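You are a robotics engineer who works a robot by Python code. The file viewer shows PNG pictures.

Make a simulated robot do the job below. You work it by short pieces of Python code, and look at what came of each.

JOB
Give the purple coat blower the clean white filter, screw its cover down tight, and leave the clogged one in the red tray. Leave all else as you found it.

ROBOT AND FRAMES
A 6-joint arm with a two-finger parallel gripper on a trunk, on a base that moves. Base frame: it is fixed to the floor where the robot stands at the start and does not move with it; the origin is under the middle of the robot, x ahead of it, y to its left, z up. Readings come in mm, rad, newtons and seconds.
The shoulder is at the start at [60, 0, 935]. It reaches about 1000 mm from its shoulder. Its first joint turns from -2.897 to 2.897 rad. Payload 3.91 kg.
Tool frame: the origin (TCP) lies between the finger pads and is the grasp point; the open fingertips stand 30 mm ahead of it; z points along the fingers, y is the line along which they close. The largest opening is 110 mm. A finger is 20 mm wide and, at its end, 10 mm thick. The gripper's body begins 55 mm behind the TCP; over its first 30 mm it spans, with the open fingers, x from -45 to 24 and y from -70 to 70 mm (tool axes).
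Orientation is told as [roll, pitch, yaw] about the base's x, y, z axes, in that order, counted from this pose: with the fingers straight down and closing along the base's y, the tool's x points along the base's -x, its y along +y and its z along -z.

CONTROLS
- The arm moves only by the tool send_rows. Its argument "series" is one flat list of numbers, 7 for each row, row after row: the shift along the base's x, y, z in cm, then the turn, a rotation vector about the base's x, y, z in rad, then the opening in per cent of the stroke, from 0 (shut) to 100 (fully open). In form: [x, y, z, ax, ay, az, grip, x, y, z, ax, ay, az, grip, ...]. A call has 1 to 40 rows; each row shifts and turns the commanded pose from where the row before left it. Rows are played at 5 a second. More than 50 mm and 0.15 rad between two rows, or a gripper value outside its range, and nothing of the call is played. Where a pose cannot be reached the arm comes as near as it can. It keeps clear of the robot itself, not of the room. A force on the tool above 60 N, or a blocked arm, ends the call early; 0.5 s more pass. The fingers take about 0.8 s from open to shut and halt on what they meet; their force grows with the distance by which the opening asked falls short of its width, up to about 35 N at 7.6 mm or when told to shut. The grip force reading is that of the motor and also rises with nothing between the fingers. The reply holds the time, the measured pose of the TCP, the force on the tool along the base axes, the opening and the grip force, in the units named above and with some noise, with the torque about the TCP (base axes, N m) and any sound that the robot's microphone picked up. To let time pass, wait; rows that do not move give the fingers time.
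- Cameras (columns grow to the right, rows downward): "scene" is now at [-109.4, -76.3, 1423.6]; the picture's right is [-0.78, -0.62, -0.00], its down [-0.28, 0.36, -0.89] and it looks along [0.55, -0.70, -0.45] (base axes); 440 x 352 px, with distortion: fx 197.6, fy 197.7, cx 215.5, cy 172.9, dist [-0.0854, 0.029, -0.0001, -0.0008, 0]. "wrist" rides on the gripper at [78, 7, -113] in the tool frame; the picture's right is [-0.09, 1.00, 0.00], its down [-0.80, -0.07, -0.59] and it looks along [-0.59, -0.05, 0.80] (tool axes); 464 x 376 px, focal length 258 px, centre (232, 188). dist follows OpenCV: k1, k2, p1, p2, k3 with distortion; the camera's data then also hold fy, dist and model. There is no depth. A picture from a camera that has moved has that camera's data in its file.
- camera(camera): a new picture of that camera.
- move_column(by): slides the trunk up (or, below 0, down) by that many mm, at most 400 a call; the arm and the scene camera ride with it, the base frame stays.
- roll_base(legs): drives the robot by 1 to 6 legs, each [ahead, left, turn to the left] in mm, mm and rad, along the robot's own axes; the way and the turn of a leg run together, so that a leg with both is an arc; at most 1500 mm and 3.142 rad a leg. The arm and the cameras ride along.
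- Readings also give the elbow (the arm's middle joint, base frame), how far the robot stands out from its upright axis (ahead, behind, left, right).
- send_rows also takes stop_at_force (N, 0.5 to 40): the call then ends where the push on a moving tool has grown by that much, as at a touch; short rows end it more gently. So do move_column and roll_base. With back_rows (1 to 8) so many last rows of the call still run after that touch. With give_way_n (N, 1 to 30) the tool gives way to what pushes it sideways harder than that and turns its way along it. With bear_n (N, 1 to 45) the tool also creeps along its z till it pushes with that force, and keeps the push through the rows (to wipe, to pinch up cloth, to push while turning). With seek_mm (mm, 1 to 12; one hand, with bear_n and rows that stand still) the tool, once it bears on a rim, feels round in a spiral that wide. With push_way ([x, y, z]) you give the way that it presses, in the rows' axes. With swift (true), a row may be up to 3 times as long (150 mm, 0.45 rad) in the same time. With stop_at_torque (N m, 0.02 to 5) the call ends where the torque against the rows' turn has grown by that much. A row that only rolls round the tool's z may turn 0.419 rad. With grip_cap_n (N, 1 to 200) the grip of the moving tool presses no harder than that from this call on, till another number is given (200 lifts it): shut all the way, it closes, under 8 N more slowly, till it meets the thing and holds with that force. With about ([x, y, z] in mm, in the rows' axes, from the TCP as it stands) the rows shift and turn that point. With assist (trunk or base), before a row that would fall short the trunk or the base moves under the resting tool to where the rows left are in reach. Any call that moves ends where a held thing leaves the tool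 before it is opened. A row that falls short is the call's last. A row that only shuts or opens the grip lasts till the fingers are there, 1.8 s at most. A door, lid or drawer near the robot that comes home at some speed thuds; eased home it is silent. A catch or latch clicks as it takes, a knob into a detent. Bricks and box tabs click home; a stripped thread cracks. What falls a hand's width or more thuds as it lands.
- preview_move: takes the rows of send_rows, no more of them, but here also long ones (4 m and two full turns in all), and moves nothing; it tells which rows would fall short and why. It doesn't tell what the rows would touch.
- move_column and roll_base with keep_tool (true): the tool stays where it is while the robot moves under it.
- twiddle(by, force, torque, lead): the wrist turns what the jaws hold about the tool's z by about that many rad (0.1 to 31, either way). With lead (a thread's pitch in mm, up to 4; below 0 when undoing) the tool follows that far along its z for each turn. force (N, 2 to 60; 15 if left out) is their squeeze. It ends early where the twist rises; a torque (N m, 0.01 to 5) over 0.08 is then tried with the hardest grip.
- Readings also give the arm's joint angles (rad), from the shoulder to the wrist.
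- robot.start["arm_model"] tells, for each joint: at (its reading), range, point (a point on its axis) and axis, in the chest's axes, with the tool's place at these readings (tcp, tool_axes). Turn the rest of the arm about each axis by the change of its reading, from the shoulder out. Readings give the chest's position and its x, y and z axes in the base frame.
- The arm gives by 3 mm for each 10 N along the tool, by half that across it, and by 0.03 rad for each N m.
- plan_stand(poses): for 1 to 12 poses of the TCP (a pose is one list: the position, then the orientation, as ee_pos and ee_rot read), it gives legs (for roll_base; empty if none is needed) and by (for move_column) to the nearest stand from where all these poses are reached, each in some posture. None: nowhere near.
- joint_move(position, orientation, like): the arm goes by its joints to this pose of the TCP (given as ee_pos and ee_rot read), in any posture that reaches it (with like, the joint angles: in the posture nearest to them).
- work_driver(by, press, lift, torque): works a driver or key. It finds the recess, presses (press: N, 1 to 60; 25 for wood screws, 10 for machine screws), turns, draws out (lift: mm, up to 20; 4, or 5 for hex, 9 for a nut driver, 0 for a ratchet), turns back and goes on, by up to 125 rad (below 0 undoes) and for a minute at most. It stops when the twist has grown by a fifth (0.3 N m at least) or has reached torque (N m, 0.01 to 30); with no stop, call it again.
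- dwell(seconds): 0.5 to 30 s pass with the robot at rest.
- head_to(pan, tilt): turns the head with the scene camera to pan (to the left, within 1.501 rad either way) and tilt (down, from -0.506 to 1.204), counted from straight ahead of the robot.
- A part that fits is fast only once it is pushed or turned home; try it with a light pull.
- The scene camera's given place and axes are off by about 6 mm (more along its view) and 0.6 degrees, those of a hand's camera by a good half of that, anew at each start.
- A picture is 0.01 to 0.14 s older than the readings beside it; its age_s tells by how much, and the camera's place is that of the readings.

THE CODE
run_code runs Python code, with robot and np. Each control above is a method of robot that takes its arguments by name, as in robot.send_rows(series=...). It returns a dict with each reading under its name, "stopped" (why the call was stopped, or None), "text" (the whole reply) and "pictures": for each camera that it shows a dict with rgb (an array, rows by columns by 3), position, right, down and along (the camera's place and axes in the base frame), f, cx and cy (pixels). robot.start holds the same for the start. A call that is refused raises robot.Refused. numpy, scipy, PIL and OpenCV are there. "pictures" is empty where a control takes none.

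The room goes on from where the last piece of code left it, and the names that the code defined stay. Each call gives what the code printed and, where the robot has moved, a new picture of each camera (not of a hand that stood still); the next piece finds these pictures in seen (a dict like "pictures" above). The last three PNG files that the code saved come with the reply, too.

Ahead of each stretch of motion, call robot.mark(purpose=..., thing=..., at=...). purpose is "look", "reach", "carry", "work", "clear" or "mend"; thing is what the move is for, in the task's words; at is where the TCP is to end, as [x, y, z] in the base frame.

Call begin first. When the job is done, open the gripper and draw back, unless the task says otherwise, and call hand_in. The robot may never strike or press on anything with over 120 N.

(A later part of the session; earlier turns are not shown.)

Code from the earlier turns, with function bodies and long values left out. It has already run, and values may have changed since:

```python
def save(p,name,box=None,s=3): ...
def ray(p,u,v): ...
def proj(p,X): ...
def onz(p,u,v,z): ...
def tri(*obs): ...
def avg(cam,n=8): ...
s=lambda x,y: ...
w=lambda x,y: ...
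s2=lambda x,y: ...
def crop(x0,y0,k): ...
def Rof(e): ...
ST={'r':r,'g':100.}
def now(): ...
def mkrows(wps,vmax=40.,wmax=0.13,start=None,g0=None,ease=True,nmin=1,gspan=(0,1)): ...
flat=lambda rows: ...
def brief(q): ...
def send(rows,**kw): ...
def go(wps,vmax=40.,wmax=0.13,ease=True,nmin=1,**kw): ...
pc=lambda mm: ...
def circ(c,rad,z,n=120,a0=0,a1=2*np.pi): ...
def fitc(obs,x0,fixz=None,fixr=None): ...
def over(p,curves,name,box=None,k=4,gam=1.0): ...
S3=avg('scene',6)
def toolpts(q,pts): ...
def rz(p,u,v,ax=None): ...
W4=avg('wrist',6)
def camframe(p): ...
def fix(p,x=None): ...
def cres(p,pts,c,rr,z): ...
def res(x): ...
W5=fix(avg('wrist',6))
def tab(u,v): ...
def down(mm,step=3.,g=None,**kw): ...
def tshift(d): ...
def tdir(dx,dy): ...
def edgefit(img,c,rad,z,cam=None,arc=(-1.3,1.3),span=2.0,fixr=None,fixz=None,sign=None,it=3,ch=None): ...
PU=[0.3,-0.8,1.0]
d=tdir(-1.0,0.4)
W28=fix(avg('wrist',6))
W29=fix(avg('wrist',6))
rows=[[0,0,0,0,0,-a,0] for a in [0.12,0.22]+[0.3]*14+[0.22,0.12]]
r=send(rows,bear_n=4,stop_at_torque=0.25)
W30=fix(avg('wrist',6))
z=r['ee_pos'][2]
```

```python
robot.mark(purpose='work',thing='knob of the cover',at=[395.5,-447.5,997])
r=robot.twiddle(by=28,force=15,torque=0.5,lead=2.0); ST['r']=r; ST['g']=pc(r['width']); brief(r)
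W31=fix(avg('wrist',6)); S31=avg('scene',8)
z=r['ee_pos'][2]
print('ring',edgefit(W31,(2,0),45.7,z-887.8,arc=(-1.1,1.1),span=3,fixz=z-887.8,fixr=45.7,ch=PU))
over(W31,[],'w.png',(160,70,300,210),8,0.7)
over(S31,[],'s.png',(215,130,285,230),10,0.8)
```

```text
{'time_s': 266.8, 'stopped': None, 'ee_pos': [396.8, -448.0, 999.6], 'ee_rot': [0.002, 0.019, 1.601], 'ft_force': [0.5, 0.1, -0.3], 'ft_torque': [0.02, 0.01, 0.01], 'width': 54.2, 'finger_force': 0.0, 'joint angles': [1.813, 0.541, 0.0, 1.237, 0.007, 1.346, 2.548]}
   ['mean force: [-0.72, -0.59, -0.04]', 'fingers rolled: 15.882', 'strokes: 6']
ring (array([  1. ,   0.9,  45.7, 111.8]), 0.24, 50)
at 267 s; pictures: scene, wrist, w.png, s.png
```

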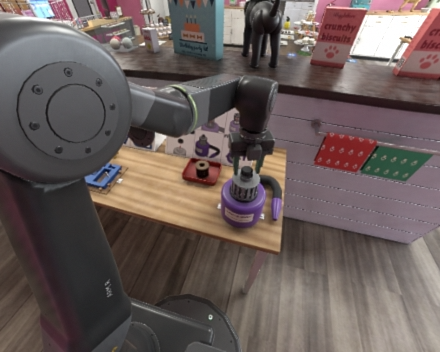

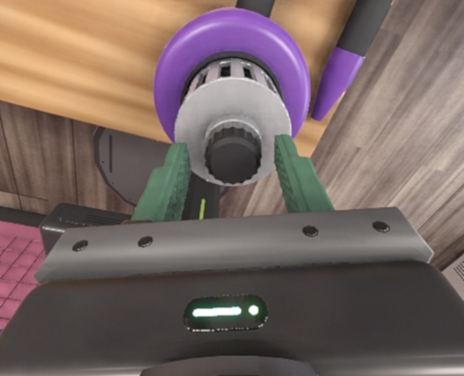

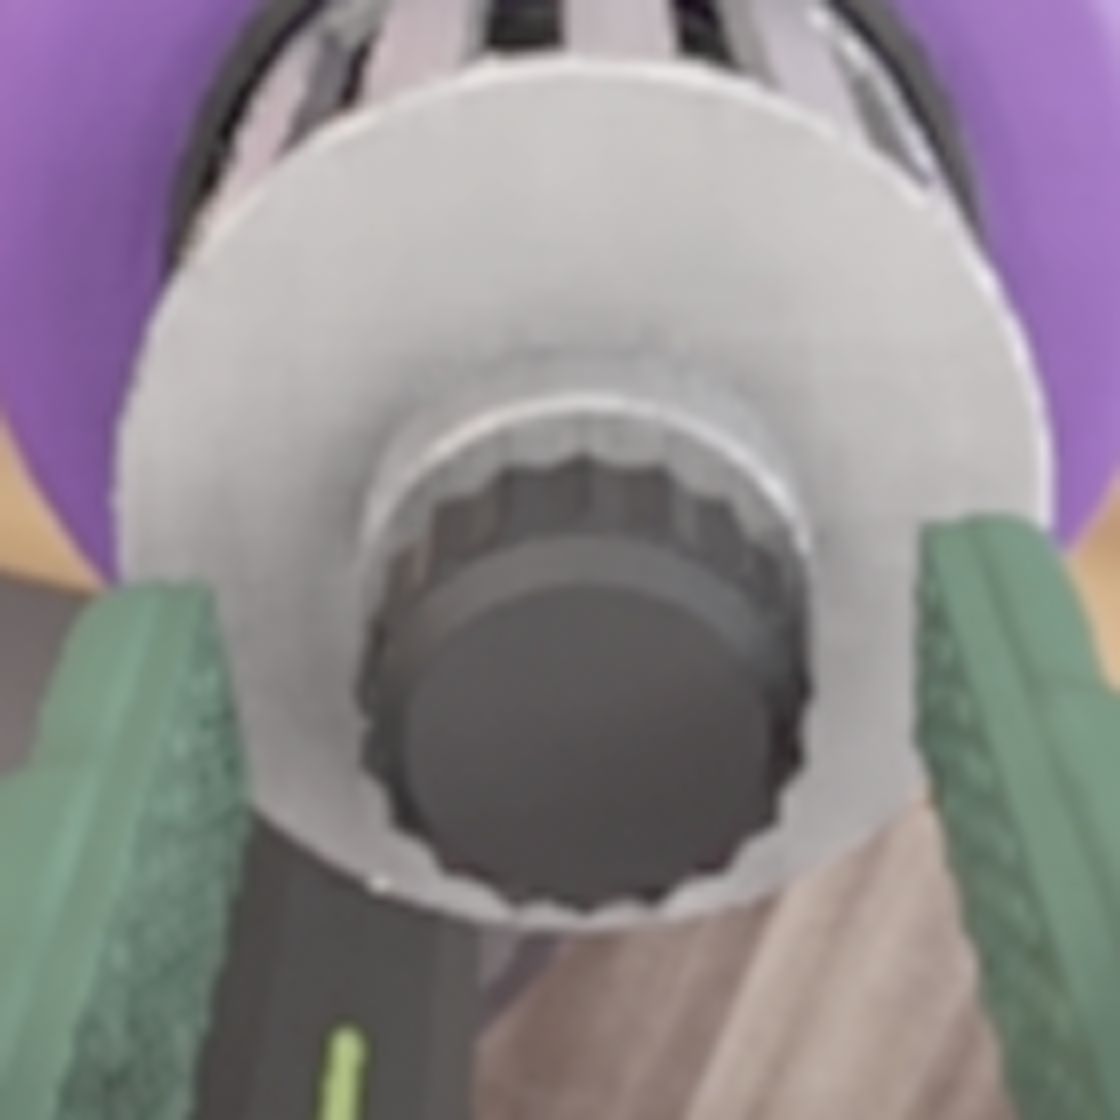

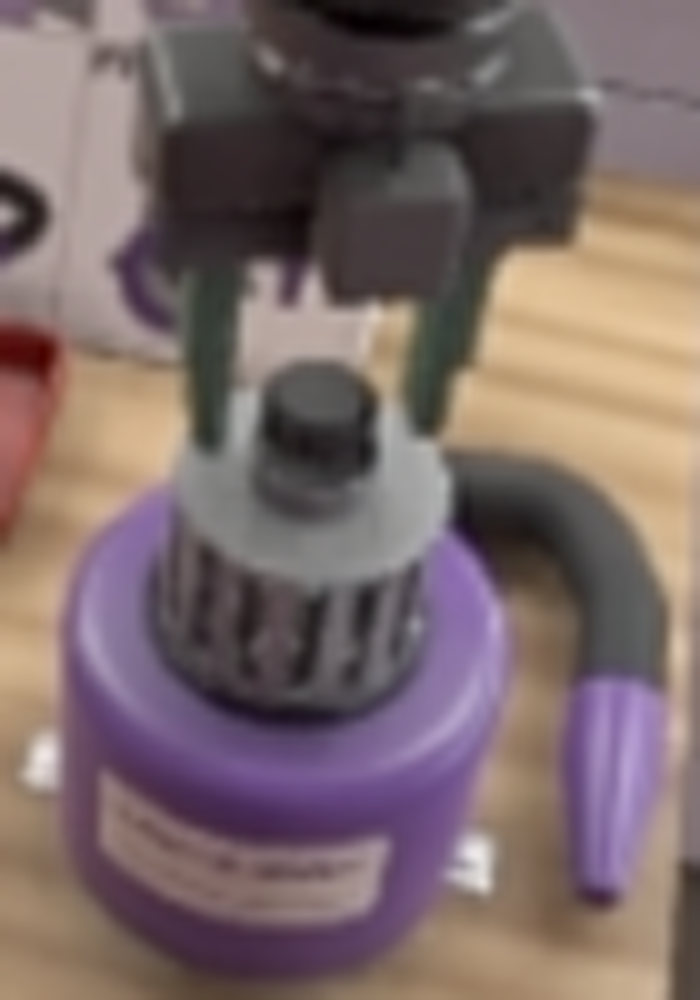

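```python
print(r['text'])
for n,W_,z in [('W4 (as found)',W4,998.4),('W5 (1.5 turns up)',W5,1000.6),('W30',W30,1002.9),('W31',W31,999.6)]:
    c=edgefit(W_,(1.2,0.3),41.3,z-948.4,arc=(-3.1,3.1),span=2.5,fixr=41.3,ch=[-1,-1,-1]) if False else None
    k=edgefit(W_,(1,0.3),13.7,15.7,arc=(-1.7,1.7),span=2,fixz=15.7)
    b=edgefit(W_,(1.2,0.3),19.2,z-963.5,arc=(-1.0,1.0),span=1.8,fixz=z-963.5,fixr=19.2,ch=[1,1,1])
    print(n,k,b)
a=np.hstack([S3['rgb'][160:200,228:266],S31['rgb'][160:200,228:266]])
save(a,'s.png',None,14)
```

```text
time_s: 266.8
ee_pos: [396.8, -448.0, 999.6]
ee_rot: [0.002, 0.019, 1.601]
ft_force: [0.5, 0.1, -0.3]
mean force: [-0.72, -0.59, -0.04]
ft_torque: [0.02, 0.01, 0.01]
width: 54.2
finger_force: 0.0
joint angles: [1.813, 0.541, 0.0, 1.237, 0.007, 1.346, 2.548]
elbow: [635.6, -188.7, 1328.7]
trunk travel left (down, up): [-350.0, 190.0]
robot x, y, heading: [676.0, -22.2, -0.32]
stands out: [280.0, 280.0, 280.0, 594.0]
chest position: [674.7, -20.4, 935.7]
chest axes: [[0.9486, -0.3166, 0.001], [0.3166, 0.9486, 0.0017], [-0.0015, -0.0012, 1.0]]
head pan, tilt: [-1.299, 0.801]
fingers rolled: 15.882
strokes: 6
W4 (as found) (array([ 1.3, -0.8, 13.8, 15.7]), 0.38, 50) (array([ 1.7, -0.7, 19.2, 34.9]), 0.2, 50)
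W5 (1.5 turns up) (array([ 1. , -0.5, 13.8, 15.7]), 0.42, 50) (array([ 1.1, -0.4, 19.2, 37.1]), 0.23, 50)
W30 (array([ 1.3,  0.2, 13.6, 15.7]), 0.22, 49) (array([ 0.4,  0.1, 19.2, 39.4]), 0.22, 50)
W31 (array([ 0.2,  0.8, 14.2, 15.7]), 0.64, 43) (array([-0.3,  1.3, 19.2, 36.1]), 0.2, 50)
at 267 s; pictures: s.png
```

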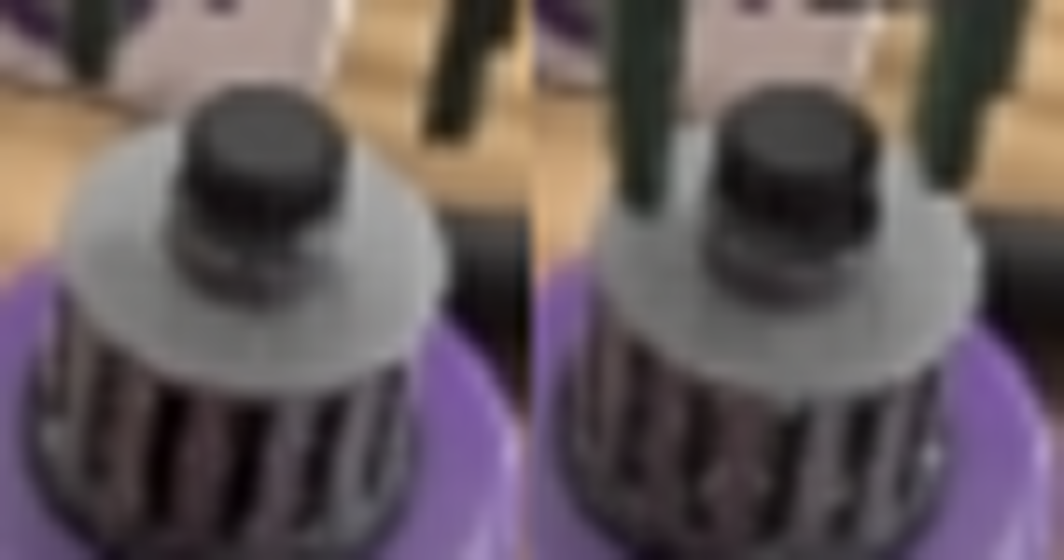

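```python
robot.mark(purpose='work',thing='knob of the cover',at=[396,-448,998])
r=robot.twiddle(by=9,force=15,torque=0.5,lead=2.0); ST['r']=r; ST['g']=pc(r['width']); brief(r)
W32=fix(avg('wrist',6)); S32=avg('scene',8)
over(W32,[],'w.png',(160,70,300,210),8,0.7)
a=np.hstack([S3['rgb'][160:200,228:266],S32['rgb'][160:200,228:266]])
save(a,'s.png',None,14)
```

```text
{'time_s': 309.2, 'stopped': 'the twist at the wrist rose to the torque asked for', 'ee_pos': [396.6, -448.3, 999.9], 'ee_rot': [-0.002, 0.018, 2.696], 'ft_force': [-0.1, 0.3, -0.5], 'ft_torque': [0.0, -0.01, 0.0], 'width': 54.1, 'finger_force': 0.1, 'joint angles': [1.817, 0.55, 0.0, 1.22, 0.017, 1.374, 1.447]}
   ['mean force: [0.03, -0.32, -0.32]', 'fingers rolled: 4.835', 'strokes: 5', 'stopped: the twist at the wrist rose to the torque asked for']
at 309 s; pictures: scene, wrist, w.png, s.png
```

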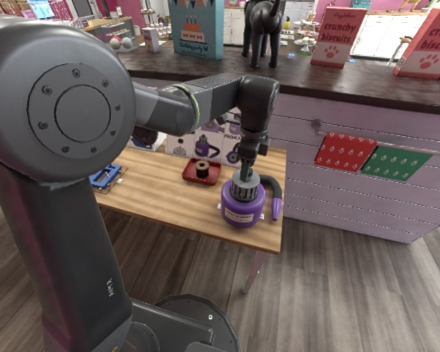

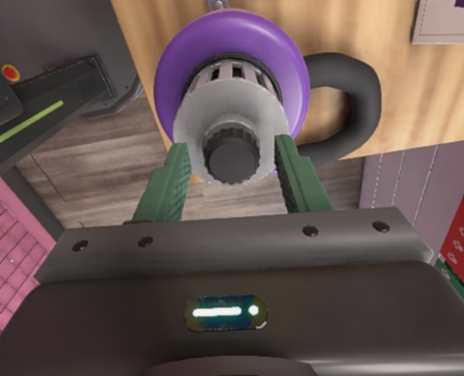

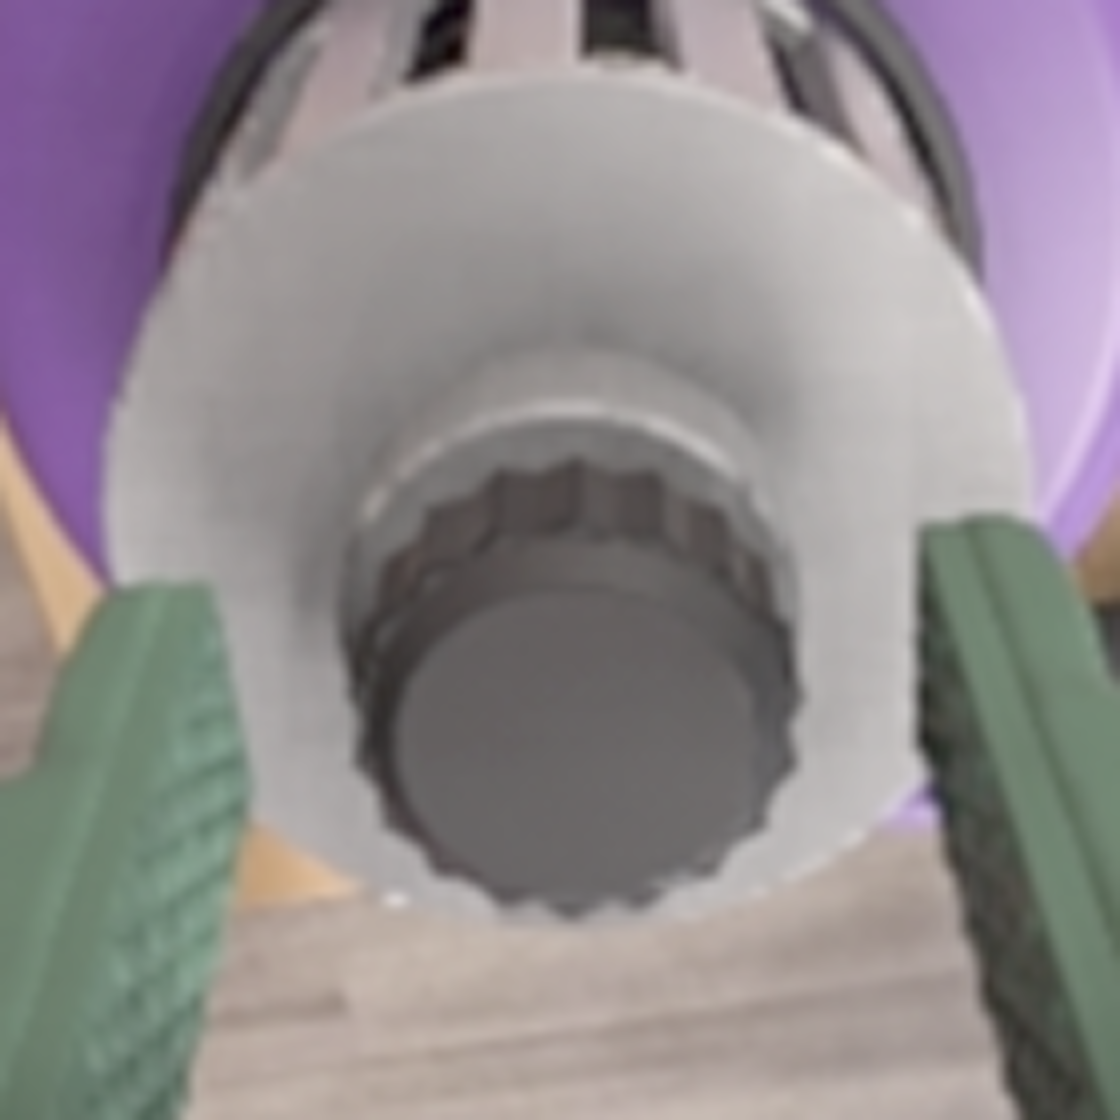

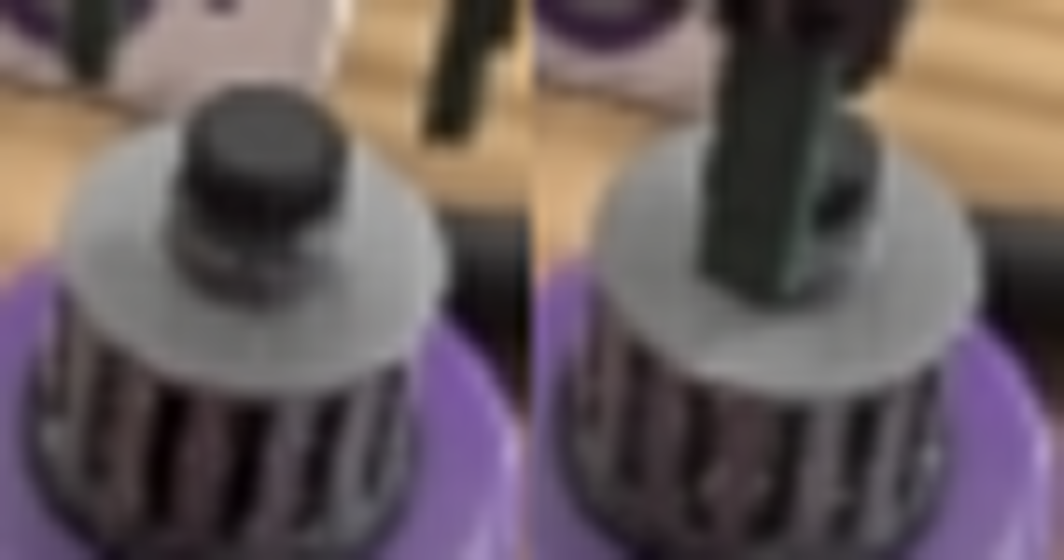

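```python
robot.mark(purpose='work',thing='knob of the cover',at=[396.6,-448.3,999])
r=send([[0,0,-0.1,0,0,0,pc(44)],[0,0,0,0,0,0,0]],grip_cap_n=200)
y0=r['ee_rot'][2]; Wa=fix(avg('wrist',4))
r=send([[0,0,0,0,0,-0.025,0]]*16,stop_at_torque=0.65)
print('turned',y0-r['ee_rot'][2])
Wb=fix(avg('wrist',4))
save(np.hstack([Wa['rgb'][60:200,170:295],Wb['rgb'][60:200,170:295]]),'w.png',None,5)
```

```text
{'time_s': 310.4, 'stopped': None, 'ee_pos': [395.6, -449.4, 998.5], 'ee_rot': [-0.004, 0.013, 2.696], 'ft_force': [2.4, 4.9, 1.9], 'ft_torque': [0.09, -0.04, 0.03], 'width': 33.9, 'finger_force': 34.7, 'joint angles': [1.815, 0.553, 0.0, 1.222, 0.01, 1.37, 1.45]}
   ["joints allow a turn about the tool's z of: [1.571, -4.363]"]
{'time_s': 312.5, 'stopped': 'stopped in row 4: the torque grew by the amount asked; the commanded pose is now the measured one', 'ee_pos': [395.8, -449.5, 998.4], 'ee_rot': [-0.001, 0.014, 2.624], 'ft_force': [-1.1, -3.4, -0.2], 'ft_torque': [0.34, -0.19, -0.17], 'width': 33.9, 'finger_force': 34.7, 'joint angles': [1.817, 0.552, 0.0, 1.223, 0.014, 1.368, 1.518]}
   ["joints allow a turn about the tool's z of: [1.396, -4.538]", 'stopped in row 4: the torque grew by the amount asked; the commanded pose is now the measured one']
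turned 0.07200000000000006
at 312 s; pictures: scene, wrist, w.png
```

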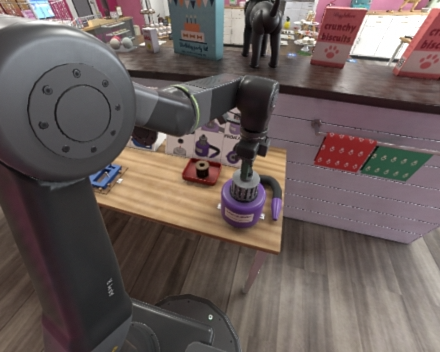

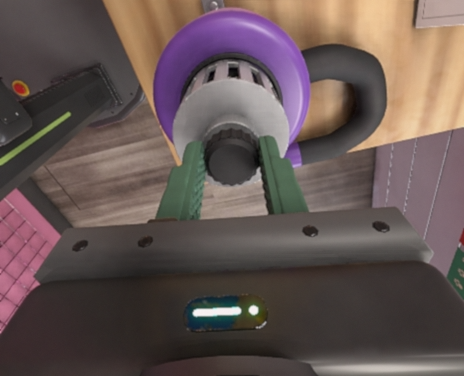

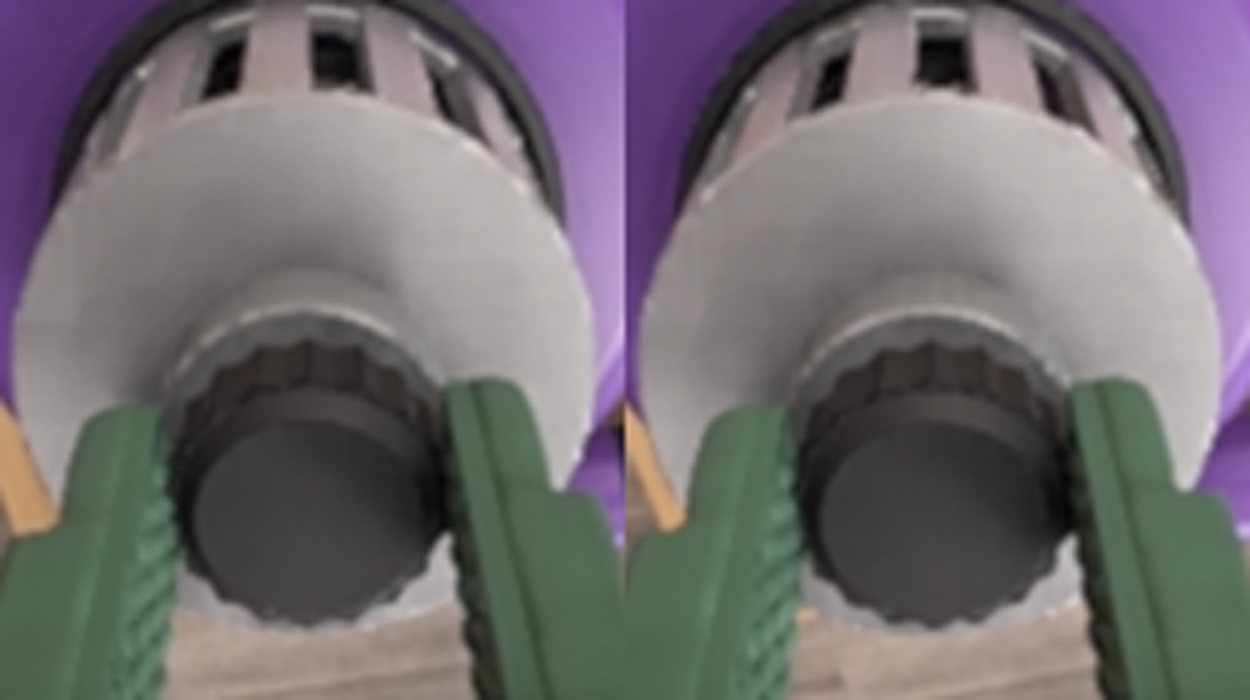

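```python
robot.mark(purpose='clear',thing='knob of the cover',at=[560,-380,1100])
r=send([[0,0,0,0,0,0,pc(56)]])
p0=np.array(r['ee_pos'])
r=go([((p0[0],p0[1],1035),None,pc(70)),((450,-420,1085),3.3,90),((560,-380,1100),-2.0,100)],vmax=32)
SF=avg('scene',12); WF=fix(avg('wrist',6))
save(SF,'s.png',(60,75,300,260),5)
save(WF,'w.png',(0,0,464,230),3)
```

```text
{'time_s': 313.2, 'stopped': None, 'ee_pos': [395.4, -448.9, 998.7], 'ee_rot': [-0.003, 0.015, 2.631], 'ft_force': [-0.1, -1.0, -0.4], 'ft_torque': [-0.04, -0.01, 0.02], 'width': 55.8, 'finger_force': 0.1, 'joint angles': [1.817, 0.552, 0.0, 1.222, 0.016, 1.37, 1.51]}
   ['mean force: [0.54, -0.59, -0.58]', "joints allow a turn about the tool's z of: [1.396, -4.538]"]
{'time_s': 317.0, 'stopped': None, 'ee_pos': [562.9, -380.7, 1101.6], 'ee_rot': [0.0, -0.004, -2.006], 'ft_force': [-0.3, -0.4, -0.3], 'ft_torque': [-0.01, -0.01, 0.02], 'width': 108.8, 'finger_force': 0.0, 'joint angles': [1.538, 0.152, 0.0, 1.452, -0.002, 1.531, 0.147]}
   ["joints allow a turn about the tool's z of: [2.793, -3.142]"]
at 317 s; pictures: scene, wrist, s.png, w.png
```

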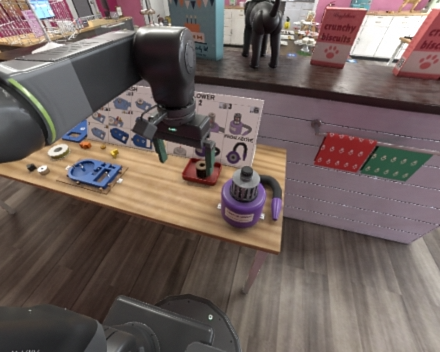

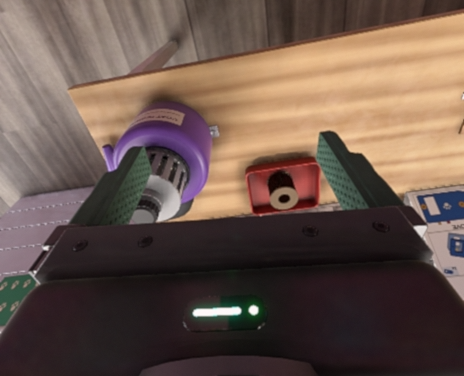

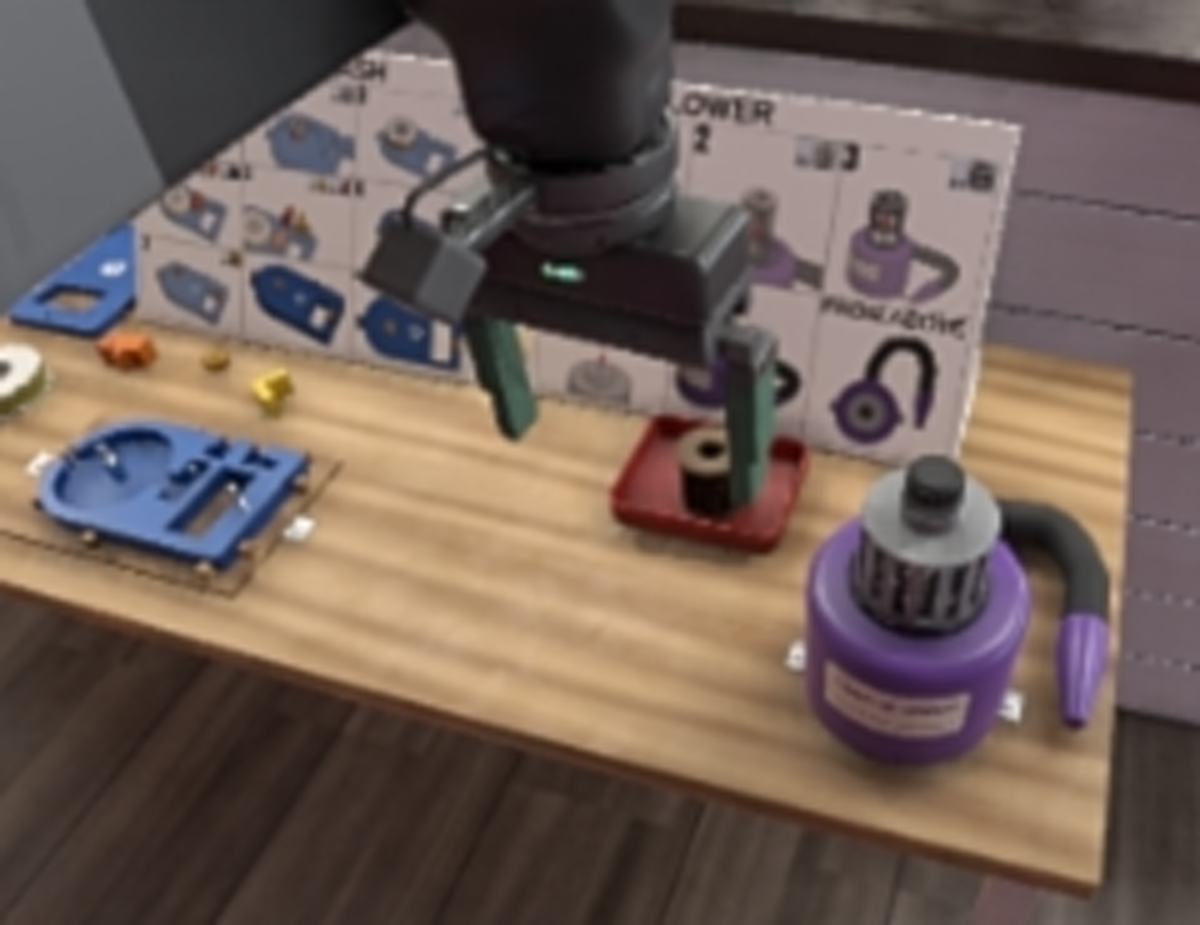

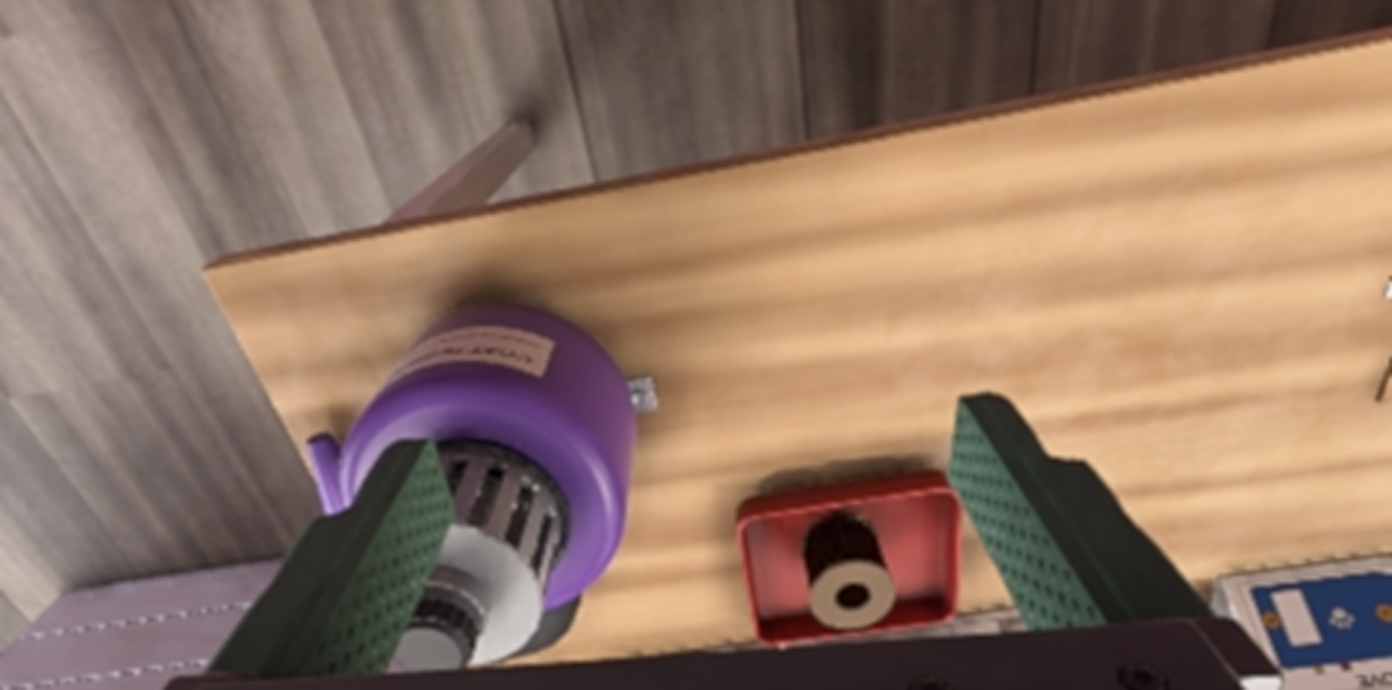

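Request:
hand_in()

```text
Handed in.
```

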